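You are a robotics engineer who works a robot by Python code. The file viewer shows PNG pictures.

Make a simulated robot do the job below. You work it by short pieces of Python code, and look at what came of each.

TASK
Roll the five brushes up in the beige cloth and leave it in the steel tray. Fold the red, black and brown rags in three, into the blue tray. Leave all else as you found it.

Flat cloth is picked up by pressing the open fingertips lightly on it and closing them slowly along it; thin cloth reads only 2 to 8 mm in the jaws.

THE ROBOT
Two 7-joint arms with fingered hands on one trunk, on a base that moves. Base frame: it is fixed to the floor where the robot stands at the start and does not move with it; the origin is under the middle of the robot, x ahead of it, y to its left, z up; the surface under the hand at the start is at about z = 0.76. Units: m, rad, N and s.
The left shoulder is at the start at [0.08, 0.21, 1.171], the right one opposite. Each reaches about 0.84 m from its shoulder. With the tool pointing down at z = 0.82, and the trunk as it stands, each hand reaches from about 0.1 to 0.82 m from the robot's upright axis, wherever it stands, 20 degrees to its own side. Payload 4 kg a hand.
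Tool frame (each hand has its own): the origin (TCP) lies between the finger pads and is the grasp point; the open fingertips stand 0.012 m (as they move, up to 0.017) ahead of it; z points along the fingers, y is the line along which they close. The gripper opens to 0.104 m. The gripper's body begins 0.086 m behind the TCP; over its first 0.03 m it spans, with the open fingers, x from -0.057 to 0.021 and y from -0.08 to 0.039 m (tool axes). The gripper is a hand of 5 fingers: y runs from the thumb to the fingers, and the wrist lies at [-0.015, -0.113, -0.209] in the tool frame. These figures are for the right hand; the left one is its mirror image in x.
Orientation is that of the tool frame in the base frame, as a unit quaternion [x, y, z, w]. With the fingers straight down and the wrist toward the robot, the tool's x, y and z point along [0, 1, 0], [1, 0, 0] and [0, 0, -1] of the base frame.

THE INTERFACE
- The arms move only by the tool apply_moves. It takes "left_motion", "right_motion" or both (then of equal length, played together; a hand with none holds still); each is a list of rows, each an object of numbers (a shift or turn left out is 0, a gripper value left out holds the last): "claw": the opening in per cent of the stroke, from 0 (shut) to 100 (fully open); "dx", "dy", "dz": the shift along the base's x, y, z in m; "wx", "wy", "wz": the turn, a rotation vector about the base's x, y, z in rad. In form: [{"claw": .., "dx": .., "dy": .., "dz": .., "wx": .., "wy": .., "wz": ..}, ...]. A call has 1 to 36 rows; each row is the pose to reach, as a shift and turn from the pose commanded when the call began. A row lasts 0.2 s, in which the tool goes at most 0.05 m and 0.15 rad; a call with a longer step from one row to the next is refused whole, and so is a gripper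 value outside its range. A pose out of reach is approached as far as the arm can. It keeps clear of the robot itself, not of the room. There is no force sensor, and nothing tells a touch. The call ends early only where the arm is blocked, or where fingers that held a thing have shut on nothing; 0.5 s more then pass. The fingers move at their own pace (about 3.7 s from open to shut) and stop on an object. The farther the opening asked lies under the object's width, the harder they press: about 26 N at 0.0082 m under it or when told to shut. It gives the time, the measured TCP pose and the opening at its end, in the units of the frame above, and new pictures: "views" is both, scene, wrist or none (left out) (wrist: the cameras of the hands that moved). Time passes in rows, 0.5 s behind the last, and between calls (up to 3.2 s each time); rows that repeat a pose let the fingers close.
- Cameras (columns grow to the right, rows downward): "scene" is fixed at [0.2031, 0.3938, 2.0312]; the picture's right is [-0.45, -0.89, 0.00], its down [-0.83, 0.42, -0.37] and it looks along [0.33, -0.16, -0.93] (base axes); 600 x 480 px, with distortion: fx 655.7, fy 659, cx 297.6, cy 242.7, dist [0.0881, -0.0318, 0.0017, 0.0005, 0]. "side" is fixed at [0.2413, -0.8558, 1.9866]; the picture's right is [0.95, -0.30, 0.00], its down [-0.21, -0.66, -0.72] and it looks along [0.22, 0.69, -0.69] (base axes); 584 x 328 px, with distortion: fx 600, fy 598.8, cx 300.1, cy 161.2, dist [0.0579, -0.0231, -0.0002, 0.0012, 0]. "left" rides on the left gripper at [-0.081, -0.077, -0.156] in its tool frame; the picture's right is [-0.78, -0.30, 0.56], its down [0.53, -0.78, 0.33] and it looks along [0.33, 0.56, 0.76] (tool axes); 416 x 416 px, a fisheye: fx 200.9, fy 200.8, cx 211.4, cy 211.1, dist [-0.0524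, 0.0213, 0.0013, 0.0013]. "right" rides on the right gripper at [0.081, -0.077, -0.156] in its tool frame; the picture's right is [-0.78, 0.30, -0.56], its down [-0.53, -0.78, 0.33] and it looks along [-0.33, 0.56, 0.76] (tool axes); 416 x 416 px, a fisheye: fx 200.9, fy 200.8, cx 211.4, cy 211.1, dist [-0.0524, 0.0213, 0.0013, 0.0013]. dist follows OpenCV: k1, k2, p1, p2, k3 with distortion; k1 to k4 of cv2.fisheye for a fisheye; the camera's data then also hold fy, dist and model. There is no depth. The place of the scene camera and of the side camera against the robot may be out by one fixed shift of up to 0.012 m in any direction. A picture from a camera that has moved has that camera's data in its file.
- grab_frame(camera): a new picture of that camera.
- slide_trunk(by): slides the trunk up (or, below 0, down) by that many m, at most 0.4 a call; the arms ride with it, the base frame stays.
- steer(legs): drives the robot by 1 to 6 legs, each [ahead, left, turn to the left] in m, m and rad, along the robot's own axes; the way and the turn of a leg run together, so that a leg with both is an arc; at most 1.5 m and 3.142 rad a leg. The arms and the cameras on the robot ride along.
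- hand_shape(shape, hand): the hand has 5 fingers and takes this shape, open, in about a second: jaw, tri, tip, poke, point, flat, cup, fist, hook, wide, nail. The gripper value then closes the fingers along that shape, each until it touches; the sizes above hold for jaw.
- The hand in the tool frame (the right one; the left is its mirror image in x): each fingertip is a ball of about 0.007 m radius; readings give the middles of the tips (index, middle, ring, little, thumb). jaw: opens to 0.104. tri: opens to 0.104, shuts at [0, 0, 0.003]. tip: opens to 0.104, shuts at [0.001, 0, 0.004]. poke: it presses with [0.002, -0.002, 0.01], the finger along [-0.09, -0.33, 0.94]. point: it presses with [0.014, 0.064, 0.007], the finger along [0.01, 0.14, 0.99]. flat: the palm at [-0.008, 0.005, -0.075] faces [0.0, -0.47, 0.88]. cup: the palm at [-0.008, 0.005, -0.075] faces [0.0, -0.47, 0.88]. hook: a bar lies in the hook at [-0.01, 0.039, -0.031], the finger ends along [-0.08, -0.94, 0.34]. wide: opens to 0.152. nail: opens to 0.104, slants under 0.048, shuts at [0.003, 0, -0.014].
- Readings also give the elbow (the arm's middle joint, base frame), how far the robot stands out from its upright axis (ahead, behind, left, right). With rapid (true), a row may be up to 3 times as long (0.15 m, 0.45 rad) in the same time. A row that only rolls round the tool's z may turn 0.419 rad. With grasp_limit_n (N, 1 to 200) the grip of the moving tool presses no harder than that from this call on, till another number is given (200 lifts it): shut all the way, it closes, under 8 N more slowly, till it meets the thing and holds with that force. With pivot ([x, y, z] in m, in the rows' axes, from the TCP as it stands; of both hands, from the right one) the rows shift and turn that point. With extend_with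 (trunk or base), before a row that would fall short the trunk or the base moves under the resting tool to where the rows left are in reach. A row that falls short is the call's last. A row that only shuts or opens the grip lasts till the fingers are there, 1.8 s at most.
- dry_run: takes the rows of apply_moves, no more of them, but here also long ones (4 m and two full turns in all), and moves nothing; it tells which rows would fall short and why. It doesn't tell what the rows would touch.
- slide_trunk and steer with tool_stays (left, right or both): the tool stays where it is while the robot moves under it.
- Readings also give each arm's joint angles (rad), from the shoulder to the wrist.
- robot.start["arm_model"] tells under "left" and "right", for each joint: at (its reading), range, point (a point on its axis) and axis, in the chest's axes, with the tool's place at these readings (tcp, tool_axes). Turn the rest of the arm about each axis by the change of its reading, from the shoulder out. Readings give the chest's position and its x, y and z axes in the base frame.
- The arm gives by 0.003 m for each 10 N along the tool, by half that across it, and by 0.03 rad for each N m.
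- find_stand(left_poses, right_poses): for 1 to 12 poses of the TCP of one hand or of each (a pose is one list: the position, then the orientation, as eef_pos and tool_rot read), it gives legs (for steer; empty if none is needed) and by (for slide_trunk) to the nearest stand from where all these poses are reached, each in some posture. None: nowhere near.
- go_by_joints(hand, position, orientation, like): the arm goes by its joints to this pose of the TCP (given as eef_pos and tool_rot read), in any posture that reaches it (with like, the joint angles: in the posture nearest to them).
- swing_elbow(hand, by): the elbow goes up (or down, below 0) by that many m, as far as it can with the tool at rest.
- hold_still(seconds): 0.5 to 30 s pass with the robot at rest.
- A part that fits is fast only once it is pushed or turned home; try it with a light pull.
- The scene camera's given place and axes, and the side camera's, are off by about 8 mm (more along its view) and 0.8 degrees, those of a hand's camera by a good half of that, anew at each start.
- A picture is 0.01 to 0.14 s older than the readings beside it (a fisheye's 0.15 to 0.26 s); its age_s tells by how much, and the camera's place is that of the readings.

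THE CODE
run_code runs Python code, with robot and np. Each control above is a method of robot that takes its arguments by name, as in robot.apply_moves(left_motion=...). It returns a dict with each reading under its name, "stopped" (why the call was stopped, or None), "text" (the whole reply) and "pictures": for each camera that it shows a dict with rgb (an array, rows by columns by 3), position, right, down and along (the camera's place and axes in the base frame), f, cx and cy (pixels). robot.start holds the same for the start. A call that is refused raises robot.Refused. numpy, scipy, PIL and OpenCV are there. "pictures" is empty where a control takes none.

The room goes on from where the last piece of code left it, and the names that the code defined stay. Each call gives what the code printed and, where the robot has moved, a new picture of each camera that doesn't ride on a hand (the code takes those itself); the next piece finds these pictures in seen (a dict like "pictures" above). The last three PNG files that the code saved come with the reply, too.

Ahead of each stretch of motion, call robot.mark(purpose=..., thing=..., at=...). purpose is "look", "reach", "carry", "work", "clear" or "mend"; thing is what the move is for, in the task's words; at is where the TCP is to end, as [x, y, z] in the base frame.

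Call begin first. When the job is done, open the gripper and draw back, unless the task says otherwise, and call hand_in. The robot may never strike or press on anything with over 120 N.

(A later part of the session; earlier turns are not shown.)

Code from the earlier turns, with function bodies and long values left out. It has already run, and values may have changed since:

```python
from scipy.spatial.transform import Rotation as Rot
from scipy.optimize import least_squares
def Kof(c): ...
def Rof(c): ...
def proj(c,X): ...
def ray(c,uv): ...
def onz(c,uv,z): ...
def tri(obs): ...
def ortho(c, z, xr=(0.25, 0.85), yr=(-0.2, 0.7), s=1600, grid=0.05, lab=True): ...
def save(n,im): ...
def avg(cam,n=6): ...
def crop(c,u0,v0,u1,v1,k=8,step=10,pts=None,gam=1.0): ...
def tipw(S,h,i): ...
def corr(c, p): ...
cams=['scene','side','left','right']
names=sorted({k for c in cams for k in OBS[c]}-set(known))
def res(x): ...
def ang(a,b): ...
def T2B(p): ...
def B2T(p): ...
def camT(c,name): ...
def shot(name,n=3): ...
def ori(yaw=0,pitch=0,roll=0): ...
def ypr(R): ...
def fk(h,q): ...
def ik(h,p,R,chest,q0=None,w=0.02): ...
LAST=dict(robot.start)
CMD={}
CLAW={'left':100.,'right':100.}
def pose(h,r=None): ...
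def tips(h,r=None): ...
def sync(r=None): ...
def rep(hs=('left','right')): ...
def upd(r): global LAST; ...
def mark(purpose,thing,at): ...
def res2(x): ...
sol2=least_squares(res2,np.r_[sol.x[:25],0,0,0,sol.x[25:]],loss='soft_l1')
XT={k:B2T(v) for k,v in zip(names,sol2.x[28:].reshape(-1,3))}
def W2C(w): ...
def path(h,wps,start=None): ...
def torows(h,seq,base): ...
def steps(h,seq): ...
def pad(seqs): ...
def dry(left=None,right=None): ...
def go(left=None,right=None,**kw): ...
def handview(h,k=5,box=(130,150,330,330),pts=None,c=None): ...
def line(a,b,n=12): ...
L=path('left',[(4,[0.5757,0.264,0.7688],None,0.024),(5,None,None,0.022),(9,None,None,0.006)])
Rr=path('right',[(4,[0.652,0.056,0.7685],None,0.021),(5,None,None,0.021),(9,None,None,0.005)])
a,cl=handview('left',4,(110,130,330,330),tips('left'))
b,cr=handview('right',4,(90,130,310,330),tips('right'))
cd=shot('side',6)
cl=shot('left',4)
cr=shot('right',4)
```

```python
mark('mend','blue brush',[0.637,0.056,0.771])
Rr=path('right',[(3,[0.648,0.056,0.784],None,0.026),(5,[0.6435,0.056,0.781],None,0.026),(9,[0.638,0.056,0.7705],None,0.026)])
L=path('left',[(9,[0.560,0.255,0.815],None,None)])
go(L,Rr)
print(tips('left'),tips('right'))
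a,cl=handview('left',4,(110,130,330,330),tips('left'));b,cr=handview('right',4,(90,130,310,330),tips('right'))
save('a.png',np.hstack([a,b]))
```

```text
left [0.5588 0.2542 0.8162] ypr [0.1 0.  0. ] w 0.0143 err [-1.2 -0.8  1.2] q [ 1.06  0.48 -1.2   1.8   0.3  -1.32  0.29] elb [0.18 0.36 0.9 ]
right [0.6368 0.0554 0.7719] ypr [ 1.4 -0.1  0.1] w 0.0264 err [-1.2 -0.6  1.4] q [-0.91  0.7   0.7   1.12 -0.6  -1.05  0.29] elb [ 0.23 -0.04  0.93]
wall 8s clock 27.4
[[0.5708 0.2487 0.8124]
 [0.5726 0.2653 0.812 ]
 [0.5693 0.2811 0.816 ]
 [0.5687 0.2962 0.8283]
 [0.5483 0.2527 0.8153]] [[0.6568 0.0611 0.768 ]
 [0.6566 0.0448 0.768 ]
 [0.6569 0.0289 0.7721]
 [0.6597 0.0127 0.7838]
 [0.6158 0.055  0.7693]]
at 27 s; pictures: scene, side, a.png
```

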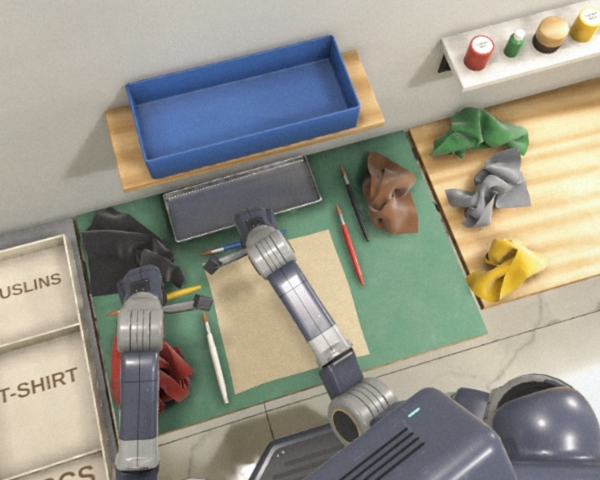

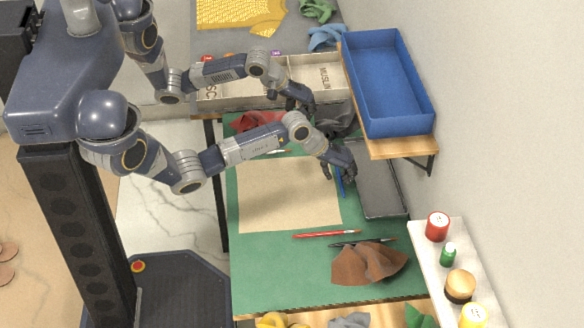

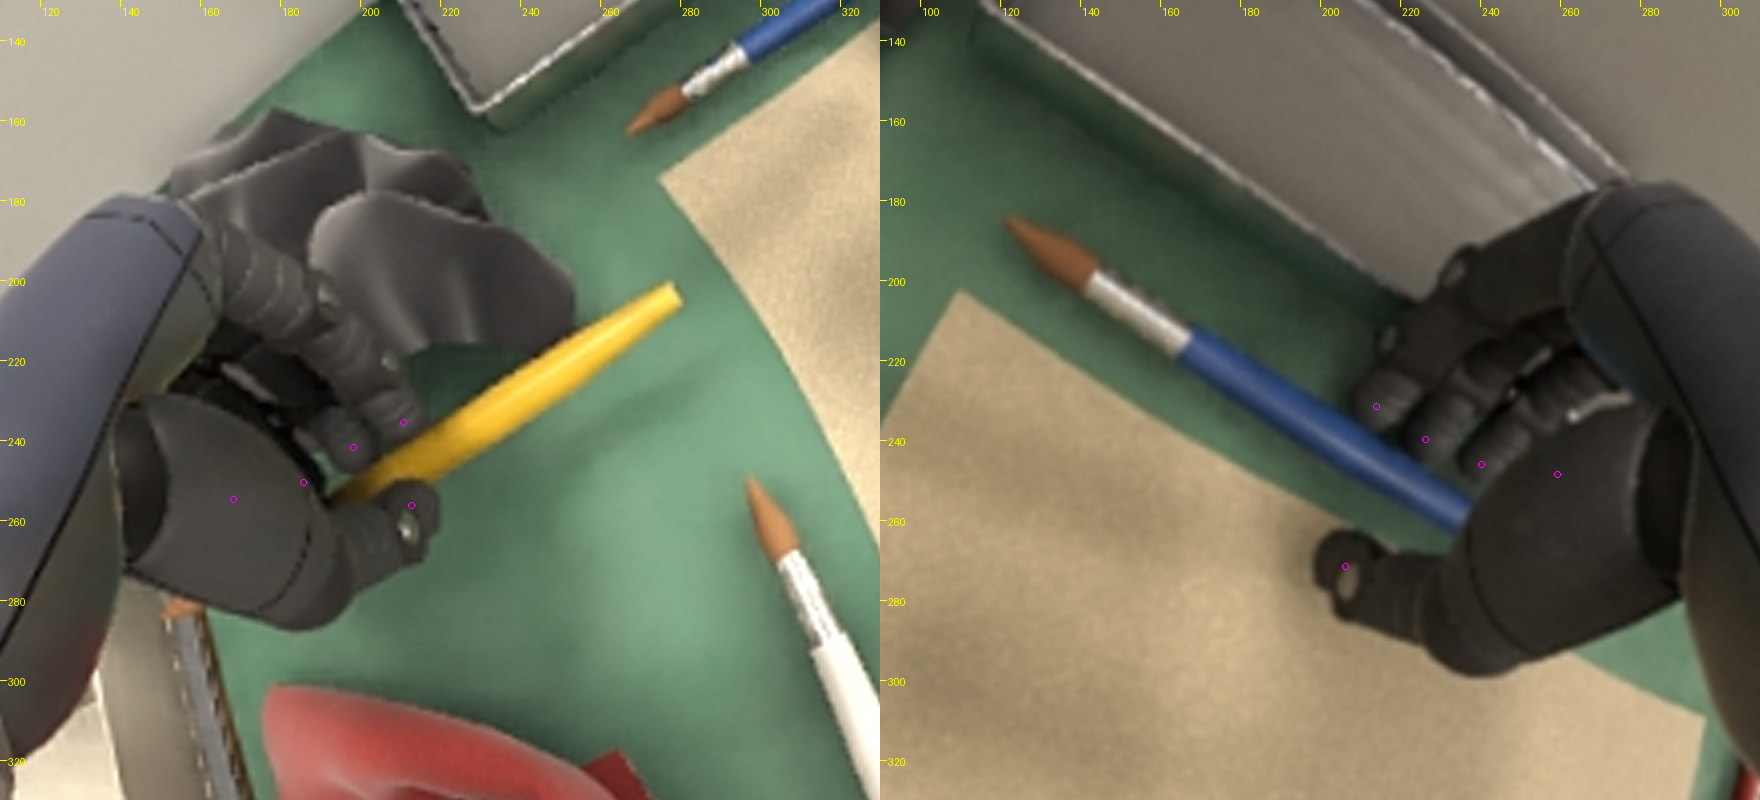

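```python
def psync(*hs):
    for h in hs: CMD[h]=(pose(h)[0],CMD[h][1])
psync('left','right')
mark('reach','blue brush',[0.641,0.056,0.770])
go(right=path('right',[(2,[0.640,0.0555,0.770],None,0.016),(4,[0.641,0.0555,0.7695],None,0.004),(5,None,None,0.002)]))
print(tips('right'))
if LAST['right_grip_width']>0.008:
    mark('carry','blue brush',[0.538,0.015,0.773])
    go(right=path('right',[(3,[0.630,0.052,0.792],None,None),(7,[0.55,0.018,0.795],(0,0),None),(10,[0.538,0.015,0.7735],None,None)]))
    print(tips('right'))
b,cr=handview('right',4,(60,130,340,330),tips('right'))
save('a.png',b)
```

```text
right [0.6409 0.056  0.7706] ypr [ 1.4 -0.3  0.2] w 0.0183 err [-0.1  0.5  1.1] q [-0.9   0.71  0.7   1.1  -0.6  -1.04  0.29] elb [ 0.24 -0.04  0.93]
wall 12s clock 29.3
[[0.6528 0.0624 0.7675]
 [0.655  0.0449 0.7685]
 [0.6536 0.0303 0.7701]
 [0.6543 0.0134 0.7827]
 [0.6292 0.0559 0.769 ]]
STOPPED stopped in row 6 (right hand): the held thing left the tool; the commanded pose is now the measured one clock: 30.8
left_eef_pos: [0.6478, 0.4464, 0.8162]
left_tool_rot: [0.767, 0.642, 0.0, 0.0]
left_grip_width: 0.0143
left_shape: jaw
left_fingertips: [[-0.0055, 0.012, 0.0038], [0.0111, 0.0138, 0.0042], [0.0269, 0.0105, 0.0002], [0.042, 0.01, -0.0121], [-0.0015, -0.0105, 0.0009]]
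left_joint angles: [1.059, 0.48, -1.203, 1.801, 0.295, -1.321, 0.286]
left_elbow: [0.298, 0.614, 0.901]
right_eef_pos: [0
right [0.5815 0.0306 0.7944] ypr [ 0.5 -0.4  0.1] w 0.0000 err [43.5 15.6 20.9] q [-1.04  0.53  0.71  1.45 -0.53 -1.22  0.29] elb [ 0.19 -0.06  0.9 ]
STOPPED stopped in row 6 (right hand): the held thing left the tool; the commanded pose is now the measured one
[[ 0.5875  0.037   0.7902]
 [ 0.5873  0.0197  0.7902]
 [ 0.5856  0.0034  0.7941]
 [ 0.5874 -0.0124  0.8058]
 [ 0.5747  0.0303  0.7913]]
at 31 s; pictures: scene, side, a.png
```

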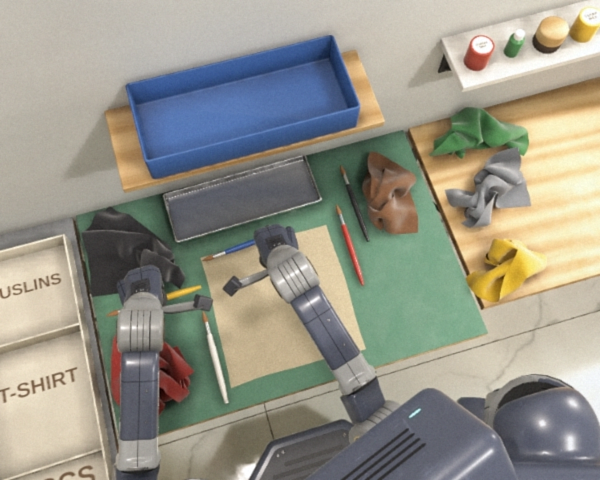

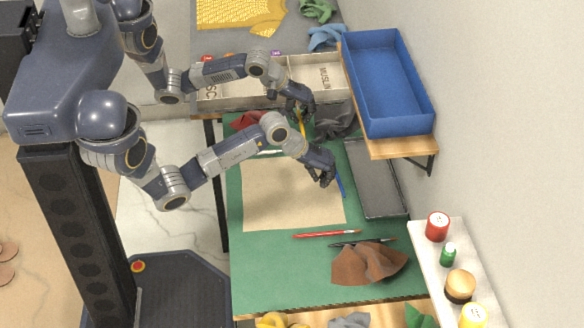

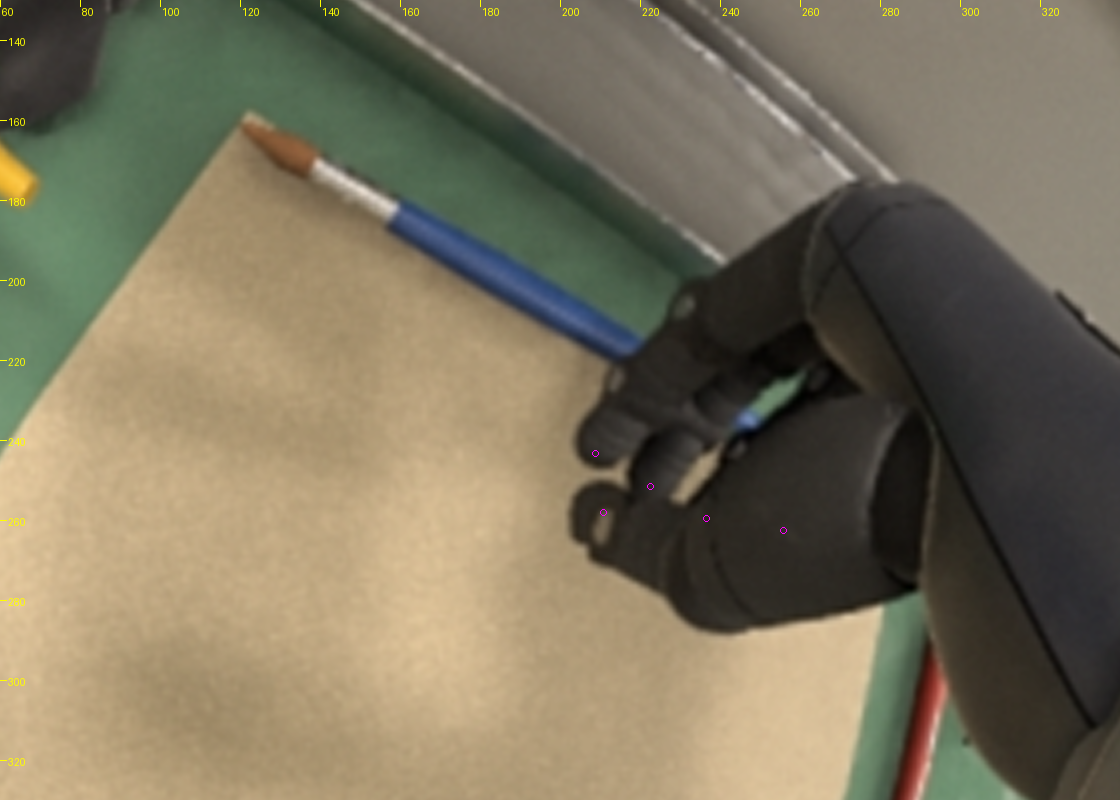

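```python
cs=shot('scene');cd=shot('side');cr=shot('right');cl=shot('left')
xr=(0.52,0.72);yr=(-0.16,0.22)
save('a.png',np.vstack([np.hstack([ortho(c,0.764,xr,yr,2400,0.02) for c in (cs,cd)]),np.hstack([ortho(c,0.764,xr,yr,2400,0.02) for c in (cl,cr)])]))
```

```text
at 31 s; pictures: a.png
```

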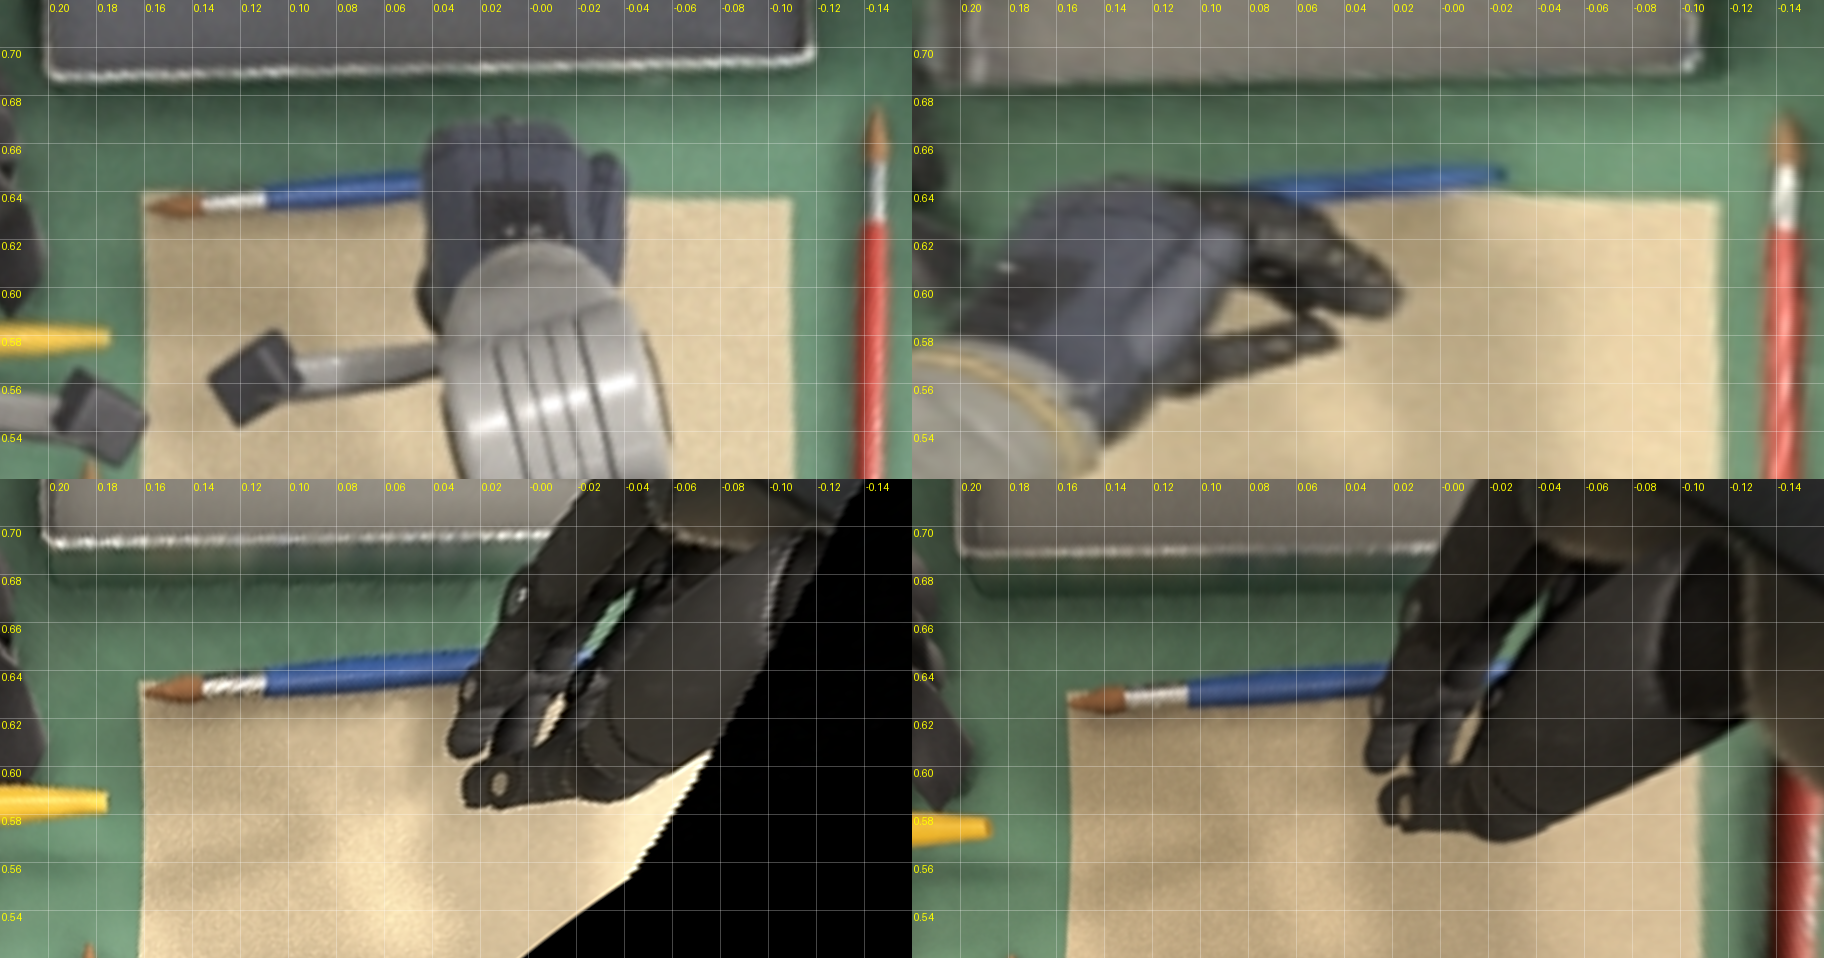

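```python
CMD['right']=(CMD['right'][0],ori(*ypr(CMD['right'][1])));CLAW['right']=0.
mark('mend','blue brush',[0.639,0.056,0.767])
go(right=path('right',[(6,[0.638,0.056,0.787],(4.3,0),0.023),(10,[0.639,0.056,0.7668],None,0.023)]))
print(tips('right'))
b0,cr=handview('right',4,(110,150,310,330),tips('right'))
go(right=path('right',[(2,[0.6365,0.056,0.7668],None,0.014),(4,[0.6355,0.056,0.7668],None,0.004),(5,None,None,0.002)]),grasp_limit_n=6)
print(tips('right'))
b,cr=handview('right',4,(110,150,310,330),tips('right'))
save('a.png',np.hstack([b0,b]))
```

```text
right [0.6399 0.0569 0.772 ] ypr [ 4.3 -0.2  0. ] w 0.0229 err [0.9 0.9 5.2] q [-0.88  0.7   0.66  1.11 -0.55 -1.05  0.24] elb [ 0.24 -0.04  0.93]
wall 5s clock 33.2
[[0.6565 0.0642 0.7681]
 [0.6588 0.0472 0.7678]
 [0.6611 0.0314 0.7729]
 [0.6641 0.0156 0.7836]
 [0.6202 0.0548 0.7693]]
right [0.6384 0.0566 0.7711] ypr [ 4.2 -0.6  0.2] w 0.0164 err [2.9 0.6 4.3] q [-0.88  0.68  0.66  1.13 -0.55 -1.04  0.24] elb [ 0.24 -0.04  0.93]
wall 11s clock 35.1
[[0.6527 0.0632 0.7686]
 [0.6527 0.0469 0.7678]
 [0.6527 0.0294 0.7704]
 [0.6549 0.0143 0.7833]
 [0.6287 0.0567 0.7691]]
at 35 s; pictures: scene, side, a.png
```

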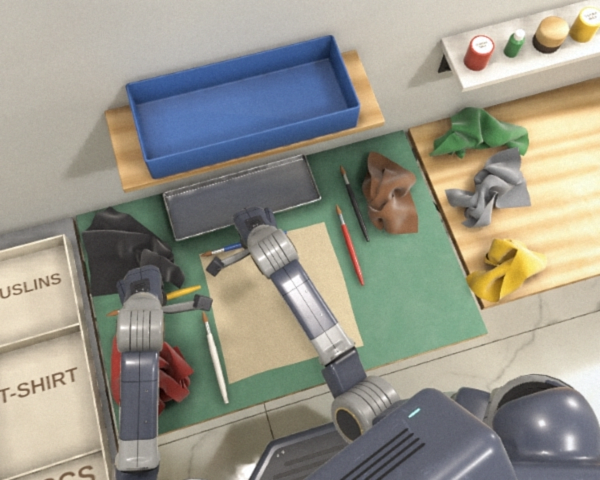

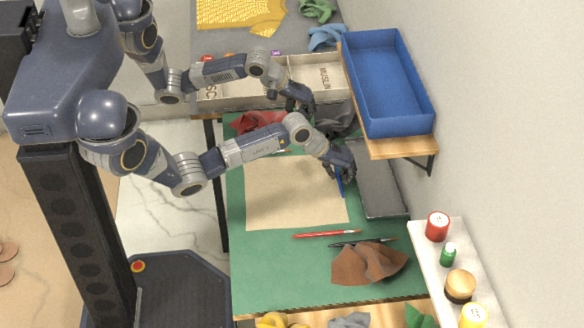

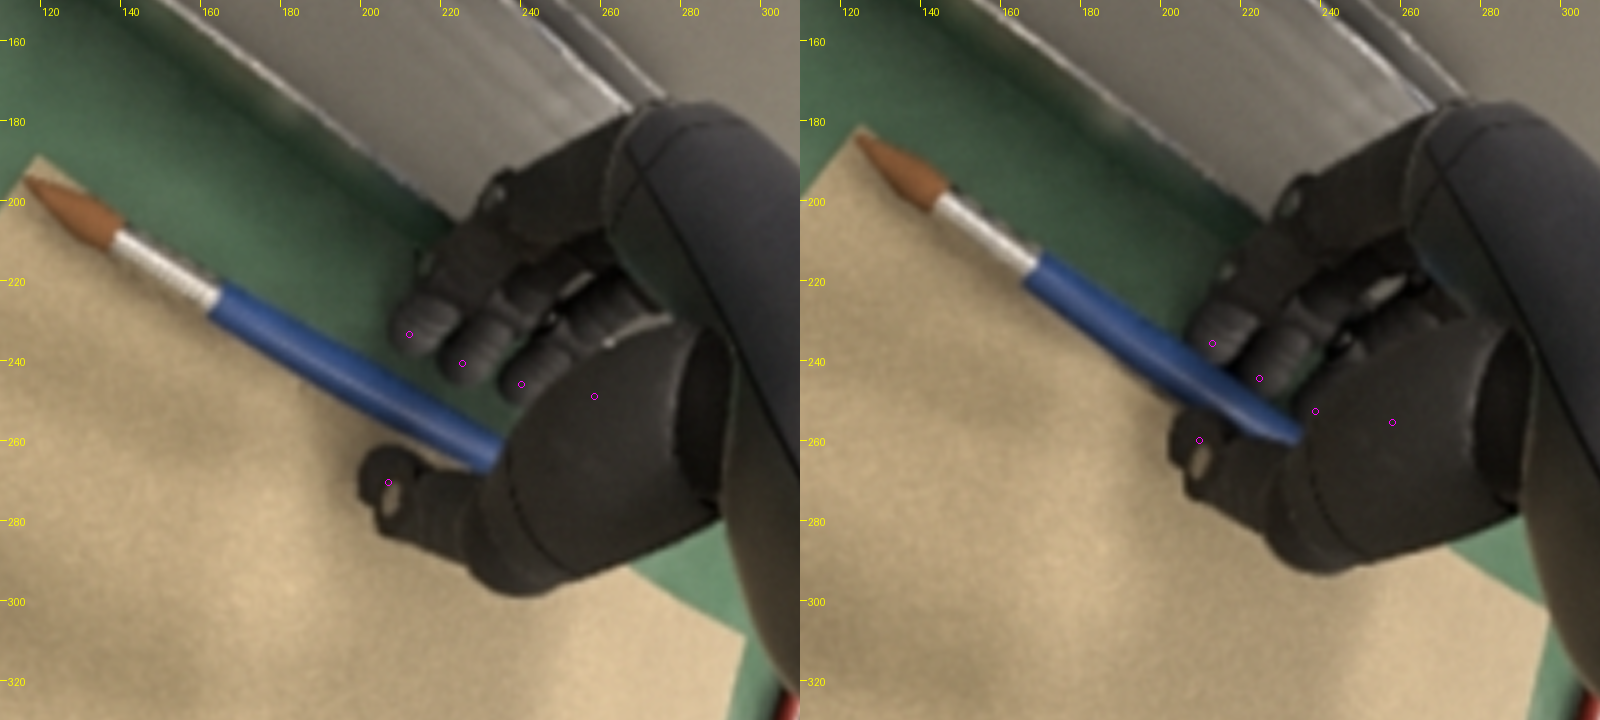

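```python
ZT=0.760
mark('carry','blue brush',[0.55,0.015,0.775])
ok=go(right=path('right',[(4,[0.637,0.056,0.785],None,None)]))
print(tips('right'))
b0,cr=handview('right',4,(110,150,310,330),tips('right'))
cs=shot('scene')
save('a.png',b0);save('b.png',ortho(cs,0.761,(0.3,0.82),(-0.25,0.3),1800))
```

```text
right [0.6377 0.056  0.7848] ypr [ 4.3 -0.2  0. ] w 0.0158 err [ 0.7 -0.  -0.2] q [-0.88  0.7   0.66  1.15 -0.55 -1.09  0.22] elb [ 0.24 -0.04  0.93]
wall 7s clock 36.4
[[0.651  0.0632 0.782 ]
 [0.6515 0.0466 0.7816]
 [0.6512 0.0279 0.7842]
 [0.6526 0.0142 0.7967]
 [0.6281 0.0564 0.7836]]
at 36 s; pictures: scene, side, a.png, b.png
```

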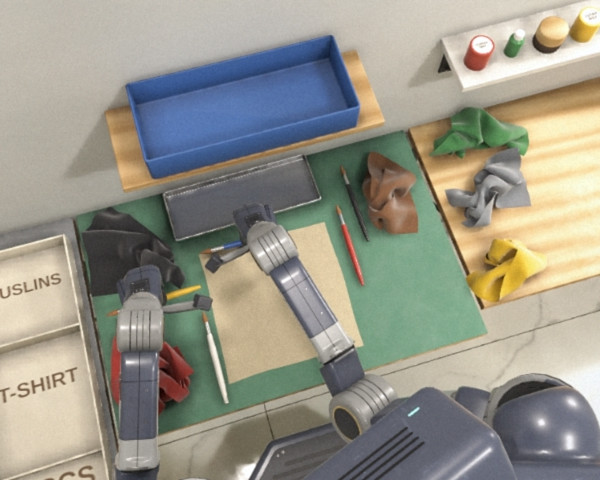

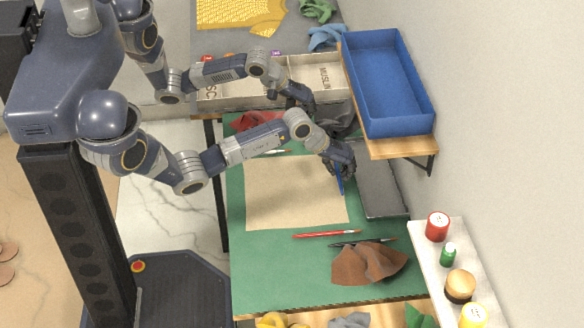

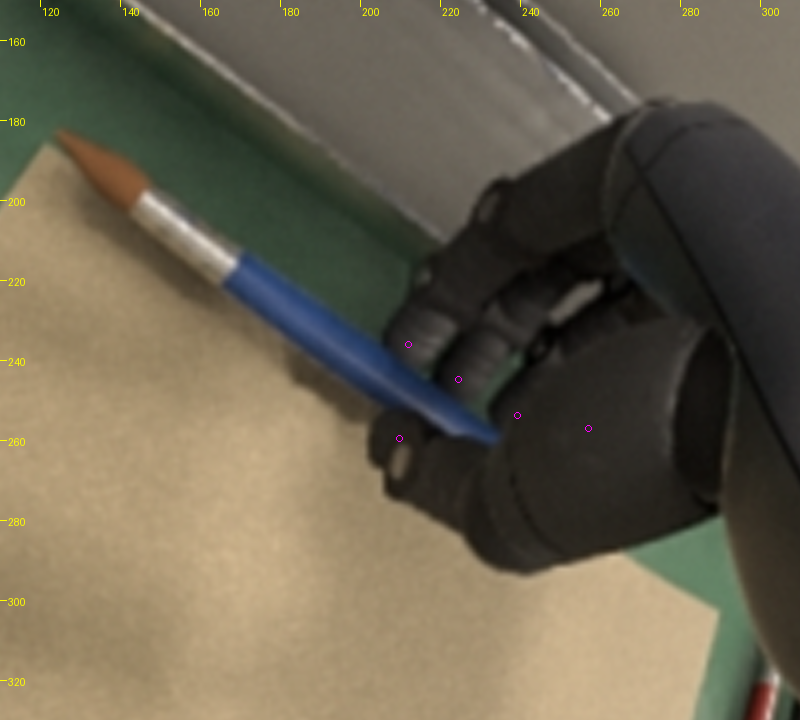

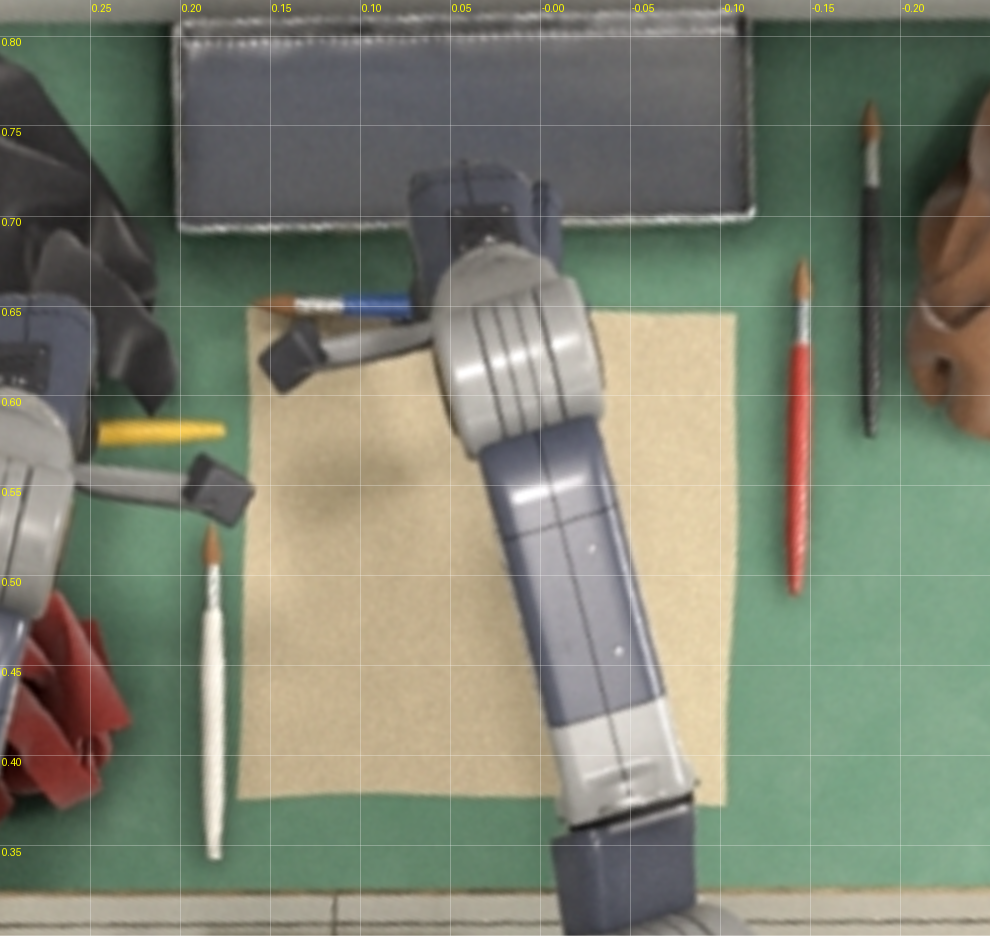

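```python
def res3(x): return np.r_[res2(x),(x[24]-0.760)/0.0003*np.ones(6)]
sol3=least_squares(res3,sol2.x,loss='soft_l1')
CAL={c:sol3.x[6*i:6*i+6] for i,c in enumerate(cams)}
XT={k:B2T(v) for k,v in zip(names,sol3.x[28:].reshape(-1,3))}
print(sol3.x[24],np.sqrt(np.mean(sol3.fun**2)),{k:XT[k].round(4) for k in['reE','reT','bkE','bkT','whE','whT']})
mark('carry','blue brush',[0.555,0.018,0.774])
go(right=path('right',[(5,[0.565,0.021,0.788],(3.5,0),None),(8,[0.555,0.018,0.774],None,None),(9,None,None,0.023)]))
print(tips('right'))
mark('reach','red brush',[0.571,-0.144,0.80])
Rr=path('right',[(3,[0.555,0.016,0.795],None,None),(17,[0.571,-0.1435,0.80],(88.5,0),0.026)])
dry(right=Rr)
go(right=Rr)
cs=shot('scene');cr=shot('right');cl=shot('left')
save('a.png',np.hstack([ortho(c,0.767,(0.42,0.80),(-0.25,0.2),2000,0.02) for c in(cs,cr)]))
save('b.png',crop(cl,200,60,416,300,k=4))
```

```text
0.759989217482838 0.5974621386299471 {'reE': array([ 0.4877, -0.1404,  0.7659]), 'reT': array([ 0.6719, -0.1451,  0.7681]), 'bkE': array([ 0.5753, -0.1822,  0.7656]), 'bkT': array([ 0.7578, -0.1825,  0.7682]), 'whE': array([0.3419, 0.1804, 0.7663]), 'whT': array([0.5272, 0.1808, 0.7662])}
right [0.5554 0.0185 0.7739] ypr [ 3.9 -0.1 -0.1] w 0.0239 err [ 0.4  0.5 -0.1] q [-1.08  0.4   0.72  1.53 -0.44 -1.2   0.27] elb [ 0.17 -0.09  0.89]
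wall 9s clock 39.3
[[ 0.573   0.0257  0.77  ]
 [ 0.5745  0.0082  0.7702]
 [ 0.5764 -0.0074  0.7733]
 [ 0.5801 -0.023   0.7863]
 [ 0.5363  0.0166  0.771 ]]
{'right': array([0.017, 0.158])} 17
every row is in reach
right fingertips at the last pose, as now bent (base frame): [[0.588, 0.072, 0.795], [0.605, 0.068, 0.796], [0.622, 0.066, 0.798], [0.637, 0.066, 0.811], [0.587, 0.034, 0.796]]
Traceback (most recent call last):
  File "code20", line 13, in <module>
    go(right=Rr)
    ~~^^^^^^^^^^
  File "code11", line 68, in go
    assert a<=0.0499*lim and b<=0.1499*lim,(h,a,b)
           ^^^^^^^^^^^^^^^^^^^^^^^^^^^^^^^
AssertionError: ('right', np.float64(0.01684200680891964), 0.157868338318146)
at 39 s; pictures: scene, side
```

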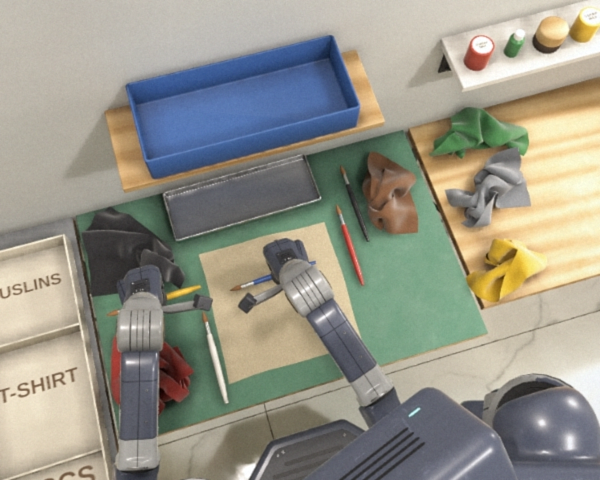

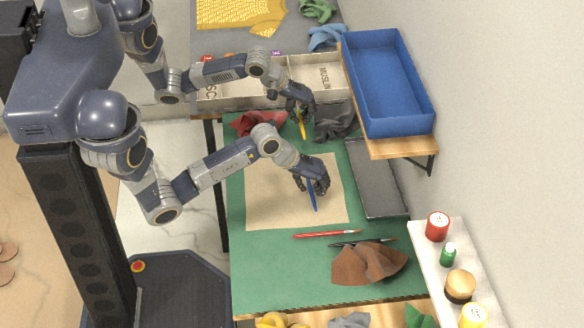

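```python
def refine(seqs,lim=1):
    out={h:[] for h in seqs};prev={h:(CMD[h][0],CMD[h][1],CLAW[h]) for h in seqs}
    n=len(next(iter(seqs.values())))
    for i in range(n):
        k=1
        for h,s in seqs.items():
            k=max(k,int(np.ceil(np.linalg.norm(s[i][0]-prev[h][0])/(0.048*lim))),int(np.ceil((s[i][1]*prev[h][1].inv()).magnitude()/(0.147*lim))))
        for h,s in seqs.items():
            a=prev[h];b=s[i];w=(b[1]*a[1].inv()).as_rotvec()
            for j in range(1,k+1): f=j/k;out[h].append((a[0]+f*(b[0]-a[0]),Rot.from_rotvec(f*w)*a[1],a[2]+f*(b[2]-a[2])))
            prev[h]=b
    return out
_go=go
def go(left=None,right=None,**kw):
    seqs,n=pad({h:s for h,s in(('left',left),('right',right)) if s})
    return _go(**refine(seqs,3 if kw.get('rapid') else 1),**kw)
cl=shot('left');pl=pose('left')[0]
e=onz(cl,[(278.5,203.5),(149,284.5)],pl[2]-0.003);print(e-pl,np.degrees(np.arctan2(*(e[0]-e[1])[[0,1]]*[1,-1])))
mark('reach','red brush',[0.571,-0.1425,0.795])
Rr=path('right',[(3,[0.555,0.016,0.795],None,None),(19,[0.570,-0.1425,0.795],(88.5,0),0.026)])
L=path('left',[(6,CMD['left'][0],None,None),(19,[0.522,0.022,0.79],(0,0),None)])
go(L,Rr)
cs=shot('scene');cr=shot('right');cl=shot('left')
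save('a.png',np.hstack([ortho(c,0.767,(0.42,0.80),(-0.25,0.2),2000,0.02) for c in(cs,cr)]))
save('b.png',np.hstack([crop(cl,100,130,330,330,k=4),crop(cr,90,130,320,330,k=4,pts=proj(cr,line(XT['reE'],XT['reT'])))]))
```

```text
[[ 0.002  -0.081  -0.003 ]
 [-0.002   0.1011 -0.003 ]] 1.2683338002140883
left [0.5222 0.0218 0.7896] ypr [0.1 0.  0.2] w 0.0143 err [ 0.2 -0.2 -0.4] q [ 0.27  0.53 -1.21  1.66 -0.05 -1.48  1.  ] elb [0.27 0.29 0.91]
right [ 0.5701 -0.1438  0.7949] ypr [88.6  0.   0. ] w 0.0276 err [ 0.1 -1.3 -0.1] q [-0.18  0.71  0.58  1.15  0.27 -1.92 -1.74] elb [ 0.31 -0.15  0.93]
wall 8s clock 44.2
at 44 s; pictures: scene, side, a.png, b.png
```

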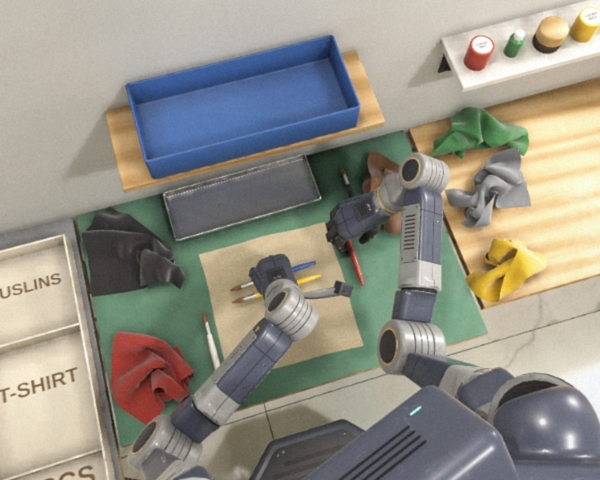

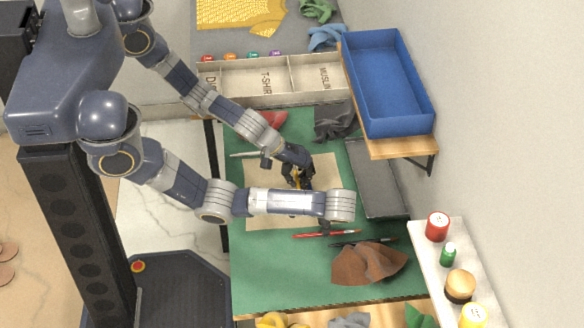

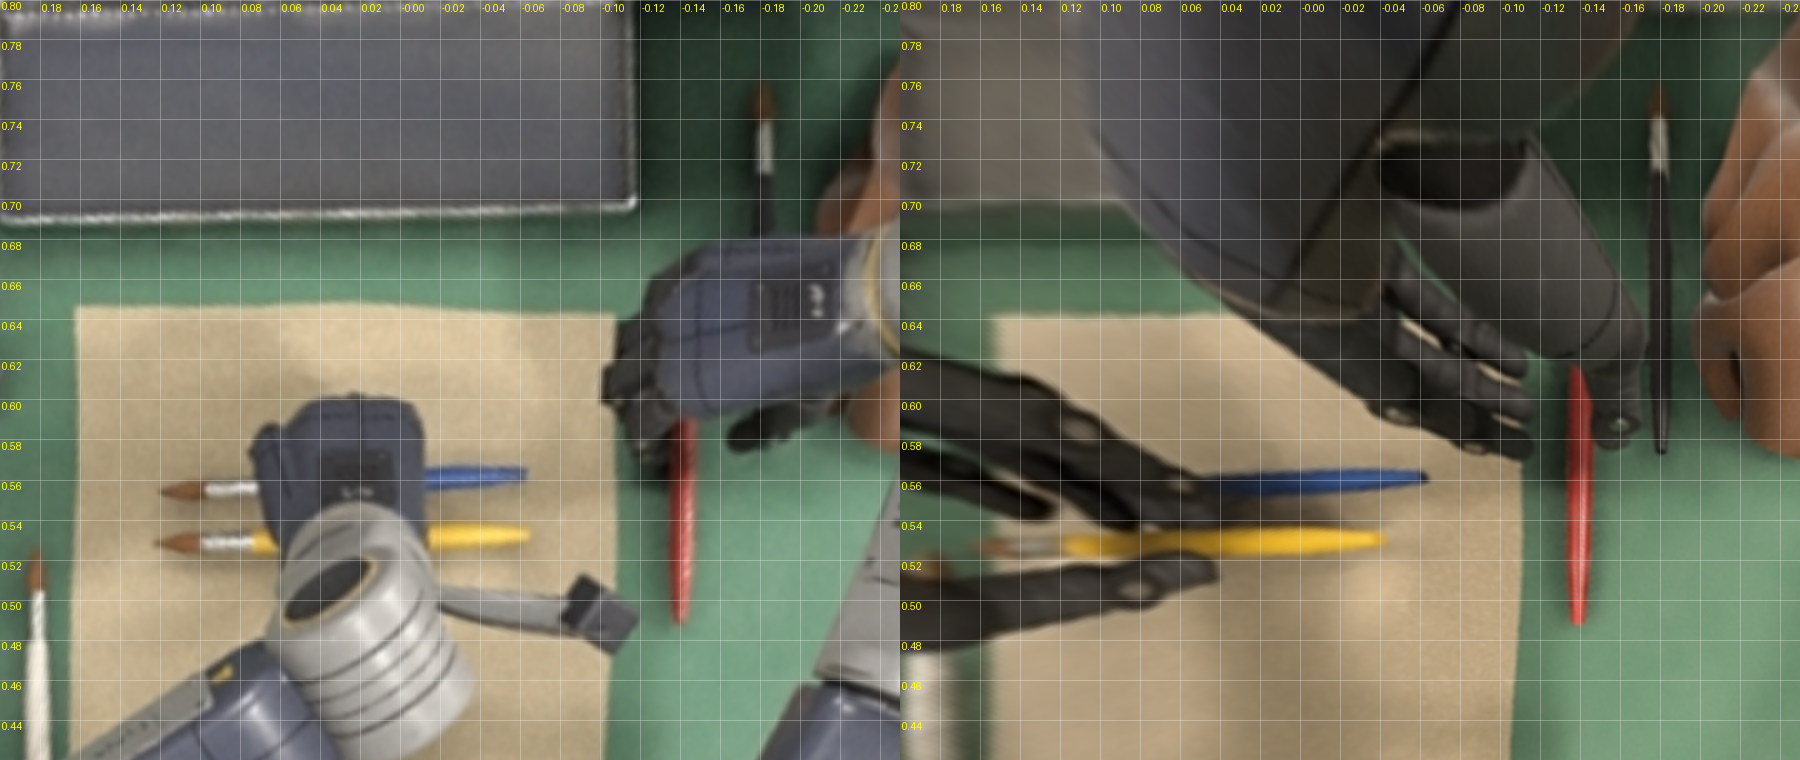

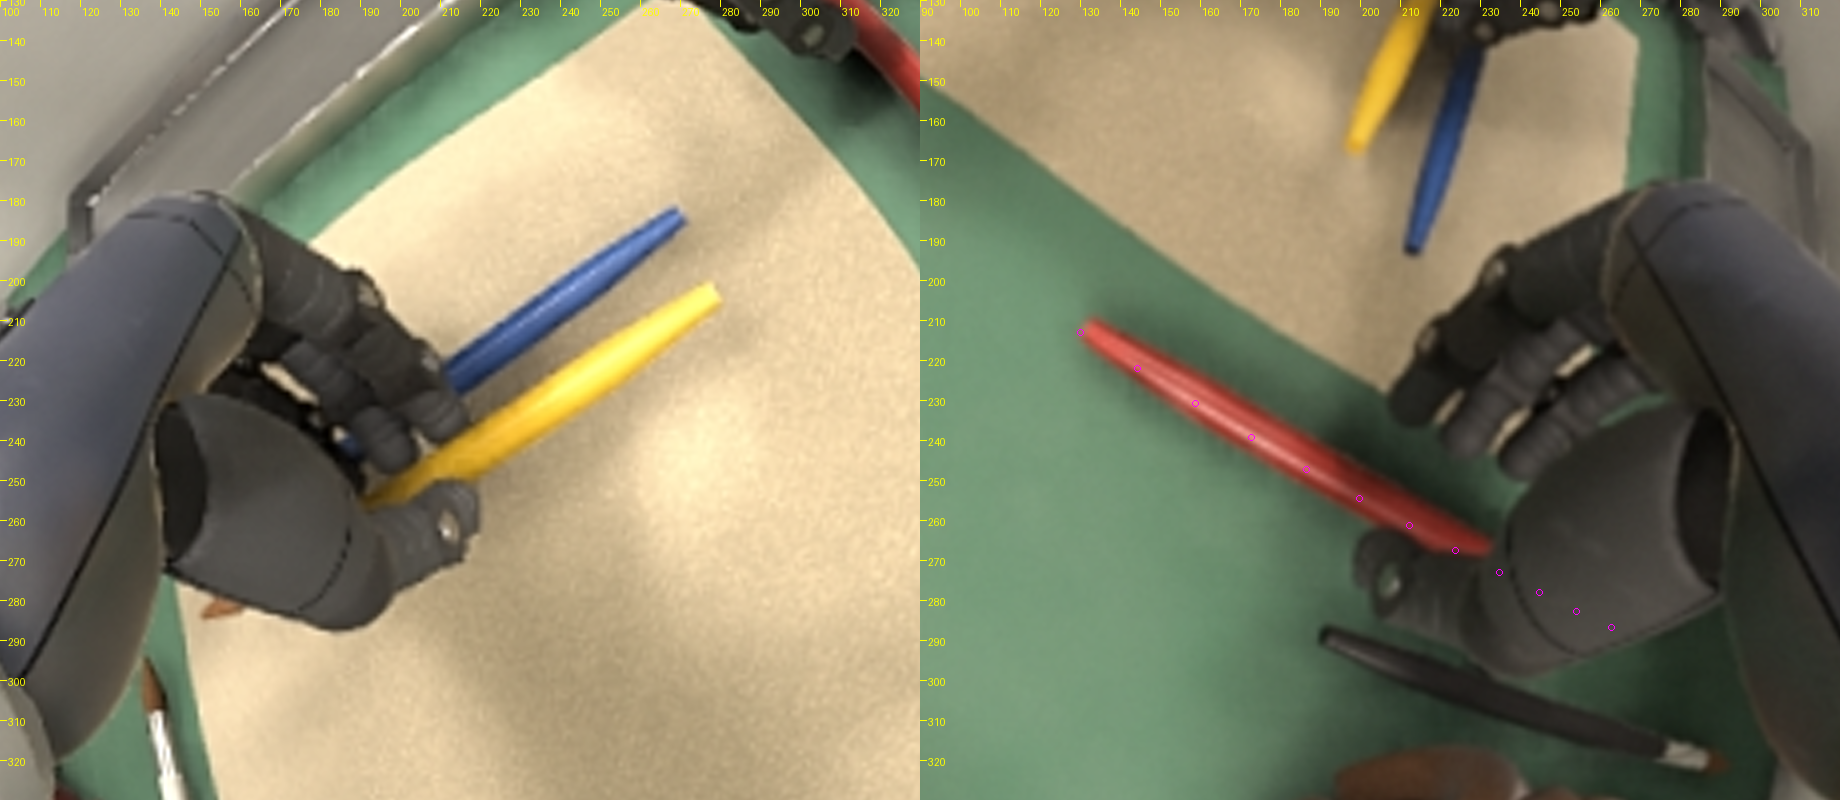

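```python
mark('carry','yellow brush',[0.526,0.021,0.773])
L=path('left',[(4,[0.526,0.021,0.773],(-0.5,0),None),(5,[0.526,0.021,0.7731],None,0.016),(6,[0.526,0.021,0.7732],None,0.022),(8,[0.526,0.021,0.7735],None,0.022),(11,[0.522,0.025,0.80],None,None)])
Rr=path('right',[(4,[0.570,-0.1400,0.770],(88.5,0),0.022),(5,[0.570,-0.1400,0.7695],None,0.021),(8,[0.570,-0.1400,0.7694],None,0.002),(11,[0.570,-0.1400,0.7693],None,0.002)])
go(L,Rr,grasp_limit_n=6)
print(tips('right'))
cs=shot('scene');cr=shot('right');cl=shot('left')
save('b.png',np.hstack([crop(cl,100,130,330,330,k=4),crop(cr,90,130,320,330,k=4)]))
```

```text
left [0.5225 0.0259 0.8   ] ypr [-0.4  0.   0.2] w 0.0223 err [ 0.5  0.9 -0. ] q [ 0.27  0.53 -1.19  1.69 -0.03 -1.5   0.96] elb [0.27 0.29 0.91]
right [ 0.5706 -0.139   0.7715] ypr [88.7 -0.2 -0.1] w 0.0136 err [0.6 1.  2.2] q [-0.18  0.69  0.58  1.1   0.28 -1.86 -1.76] elb [ 0.3  -0.15  0.93]
wall 21s clock 47.6
[[ 0.5649 -0.1267  0.7679]
 [ 0.5822 -0.1267  0.7687]
 [ 0.5994 -0.1296  0.7706]
 [ 0.614  -0.1288  0.7833]
 [ 0.5701 -0.1501  0.7695]]
at 48 s; pictures: scene, side, b.png
```

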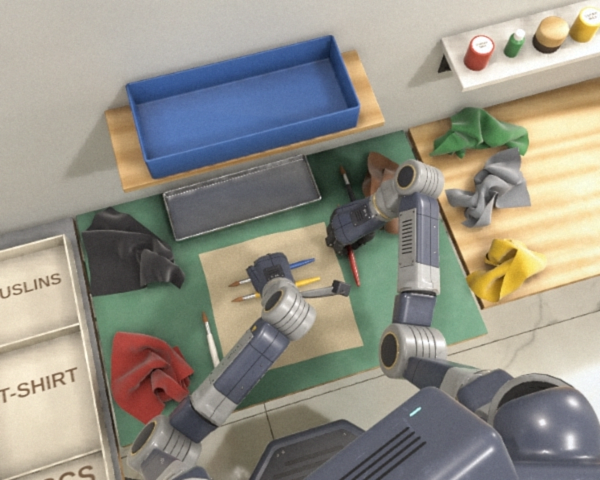

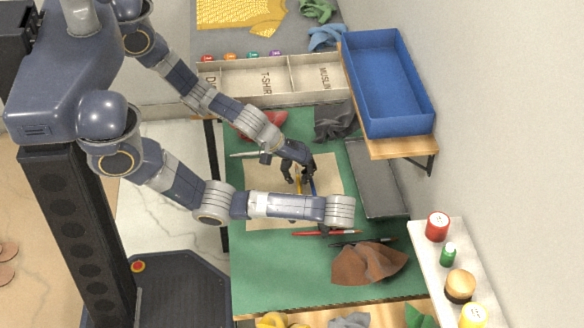

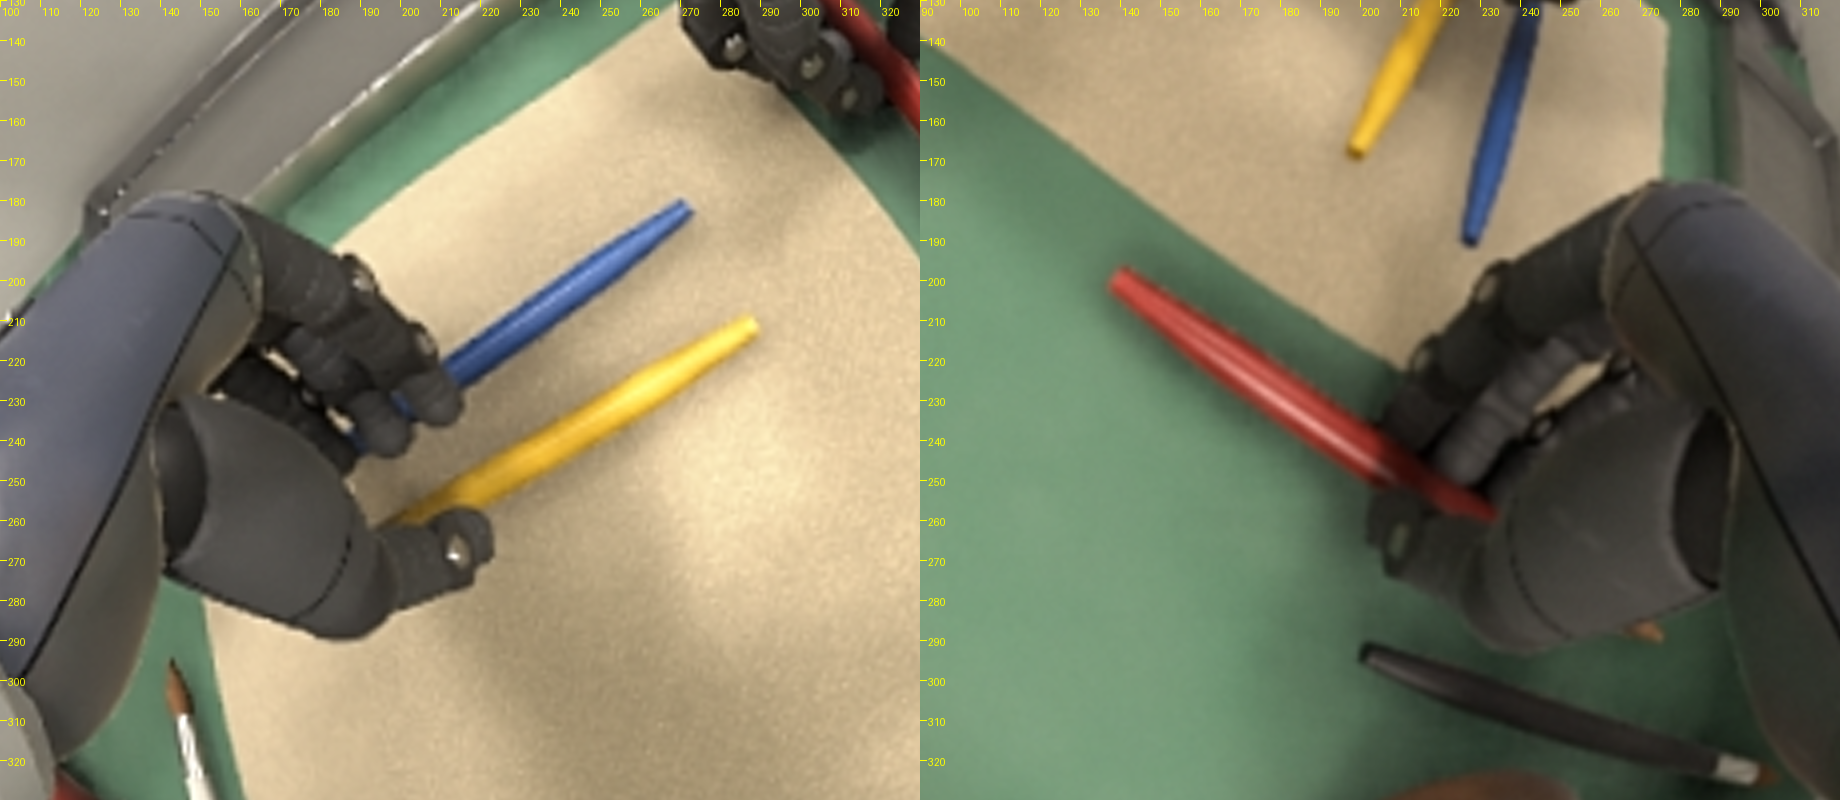

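```python
mark('carry','red brush',[0.492,0.04,0.79])
L=path('left',[(16,[0.424,0.181,0.795],(-90,0),0.023)])
Rr=path('right',[(4,[0.570,-0.139,0.787],None,None),(21,[0.492,0.040,0.79],(3.5,0),None)])
go(L,Rr)
cs=shot('scene');cr=shot('right');cl=shot('left')
save('a.png',np.hstack([ortho(c,0.768,(0.32,0.66),(-0.15,0.25),2200,0.02) for c in(cs,cl)]))
save('b.png',np.hstack([crop(cl,100,130,330,330,k=4,pts=proj(cl,line(XT['whE'],XT['whT']))),crop(cr,90,130,320,330,k=4)]))
```

```text
STOPPED stopped in row 8 (right hand): the held thing left the tool; the commanded pose is now the measured one clock: 49.5
left_eef_pos: [0.5395, 0.3084, 0.7979]
left_tool_rot: [0.948, 0.319, -0.001, 0.001]
left_grip_width: 0.0229
left_shape: jaw
left_fingertips: [[-0.0059, 0.0177, 0.004], [0.0107, 0.0186, 0.0042], [0.027, 0.0187, -0.0003], [0.0434, 0.0213, -0.0122], [0.0, -0.0186, 0.0034]]
left_joint angles: [1.098, 0.487, -1.581, 1.908, 0.569, -1.216, -0.091]
left_elbow: [0.298, 0.624, 0.905]
right_eef_p
left [0.4764 0.0991 0.7979] ypr [-42.6  -0.1  -0.1] w 0.0229 err [ 52.4 -81.9   2.9] q [ 1.1   0.49 -1.58  1.91  0.57 -1.22 -0.09] elb [0.18 0.37 0.9 ]
right [ 0.5605 -0.1162  0.7878] ypr [77.9  0.2  0.3] w 0.0000 err [  68.5 -156.2   -2.2] q [-0.3   0.61  0.63  1.29  0.31 -1.82 -1.53] elb [ 0.28 -0.13  0.91]
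STOPPED stopped in row 8 (right hand): the held thing left the tool; the commanded pose is now the measured one
at 49 s; pictures: scene, side, a.png, b.png
```

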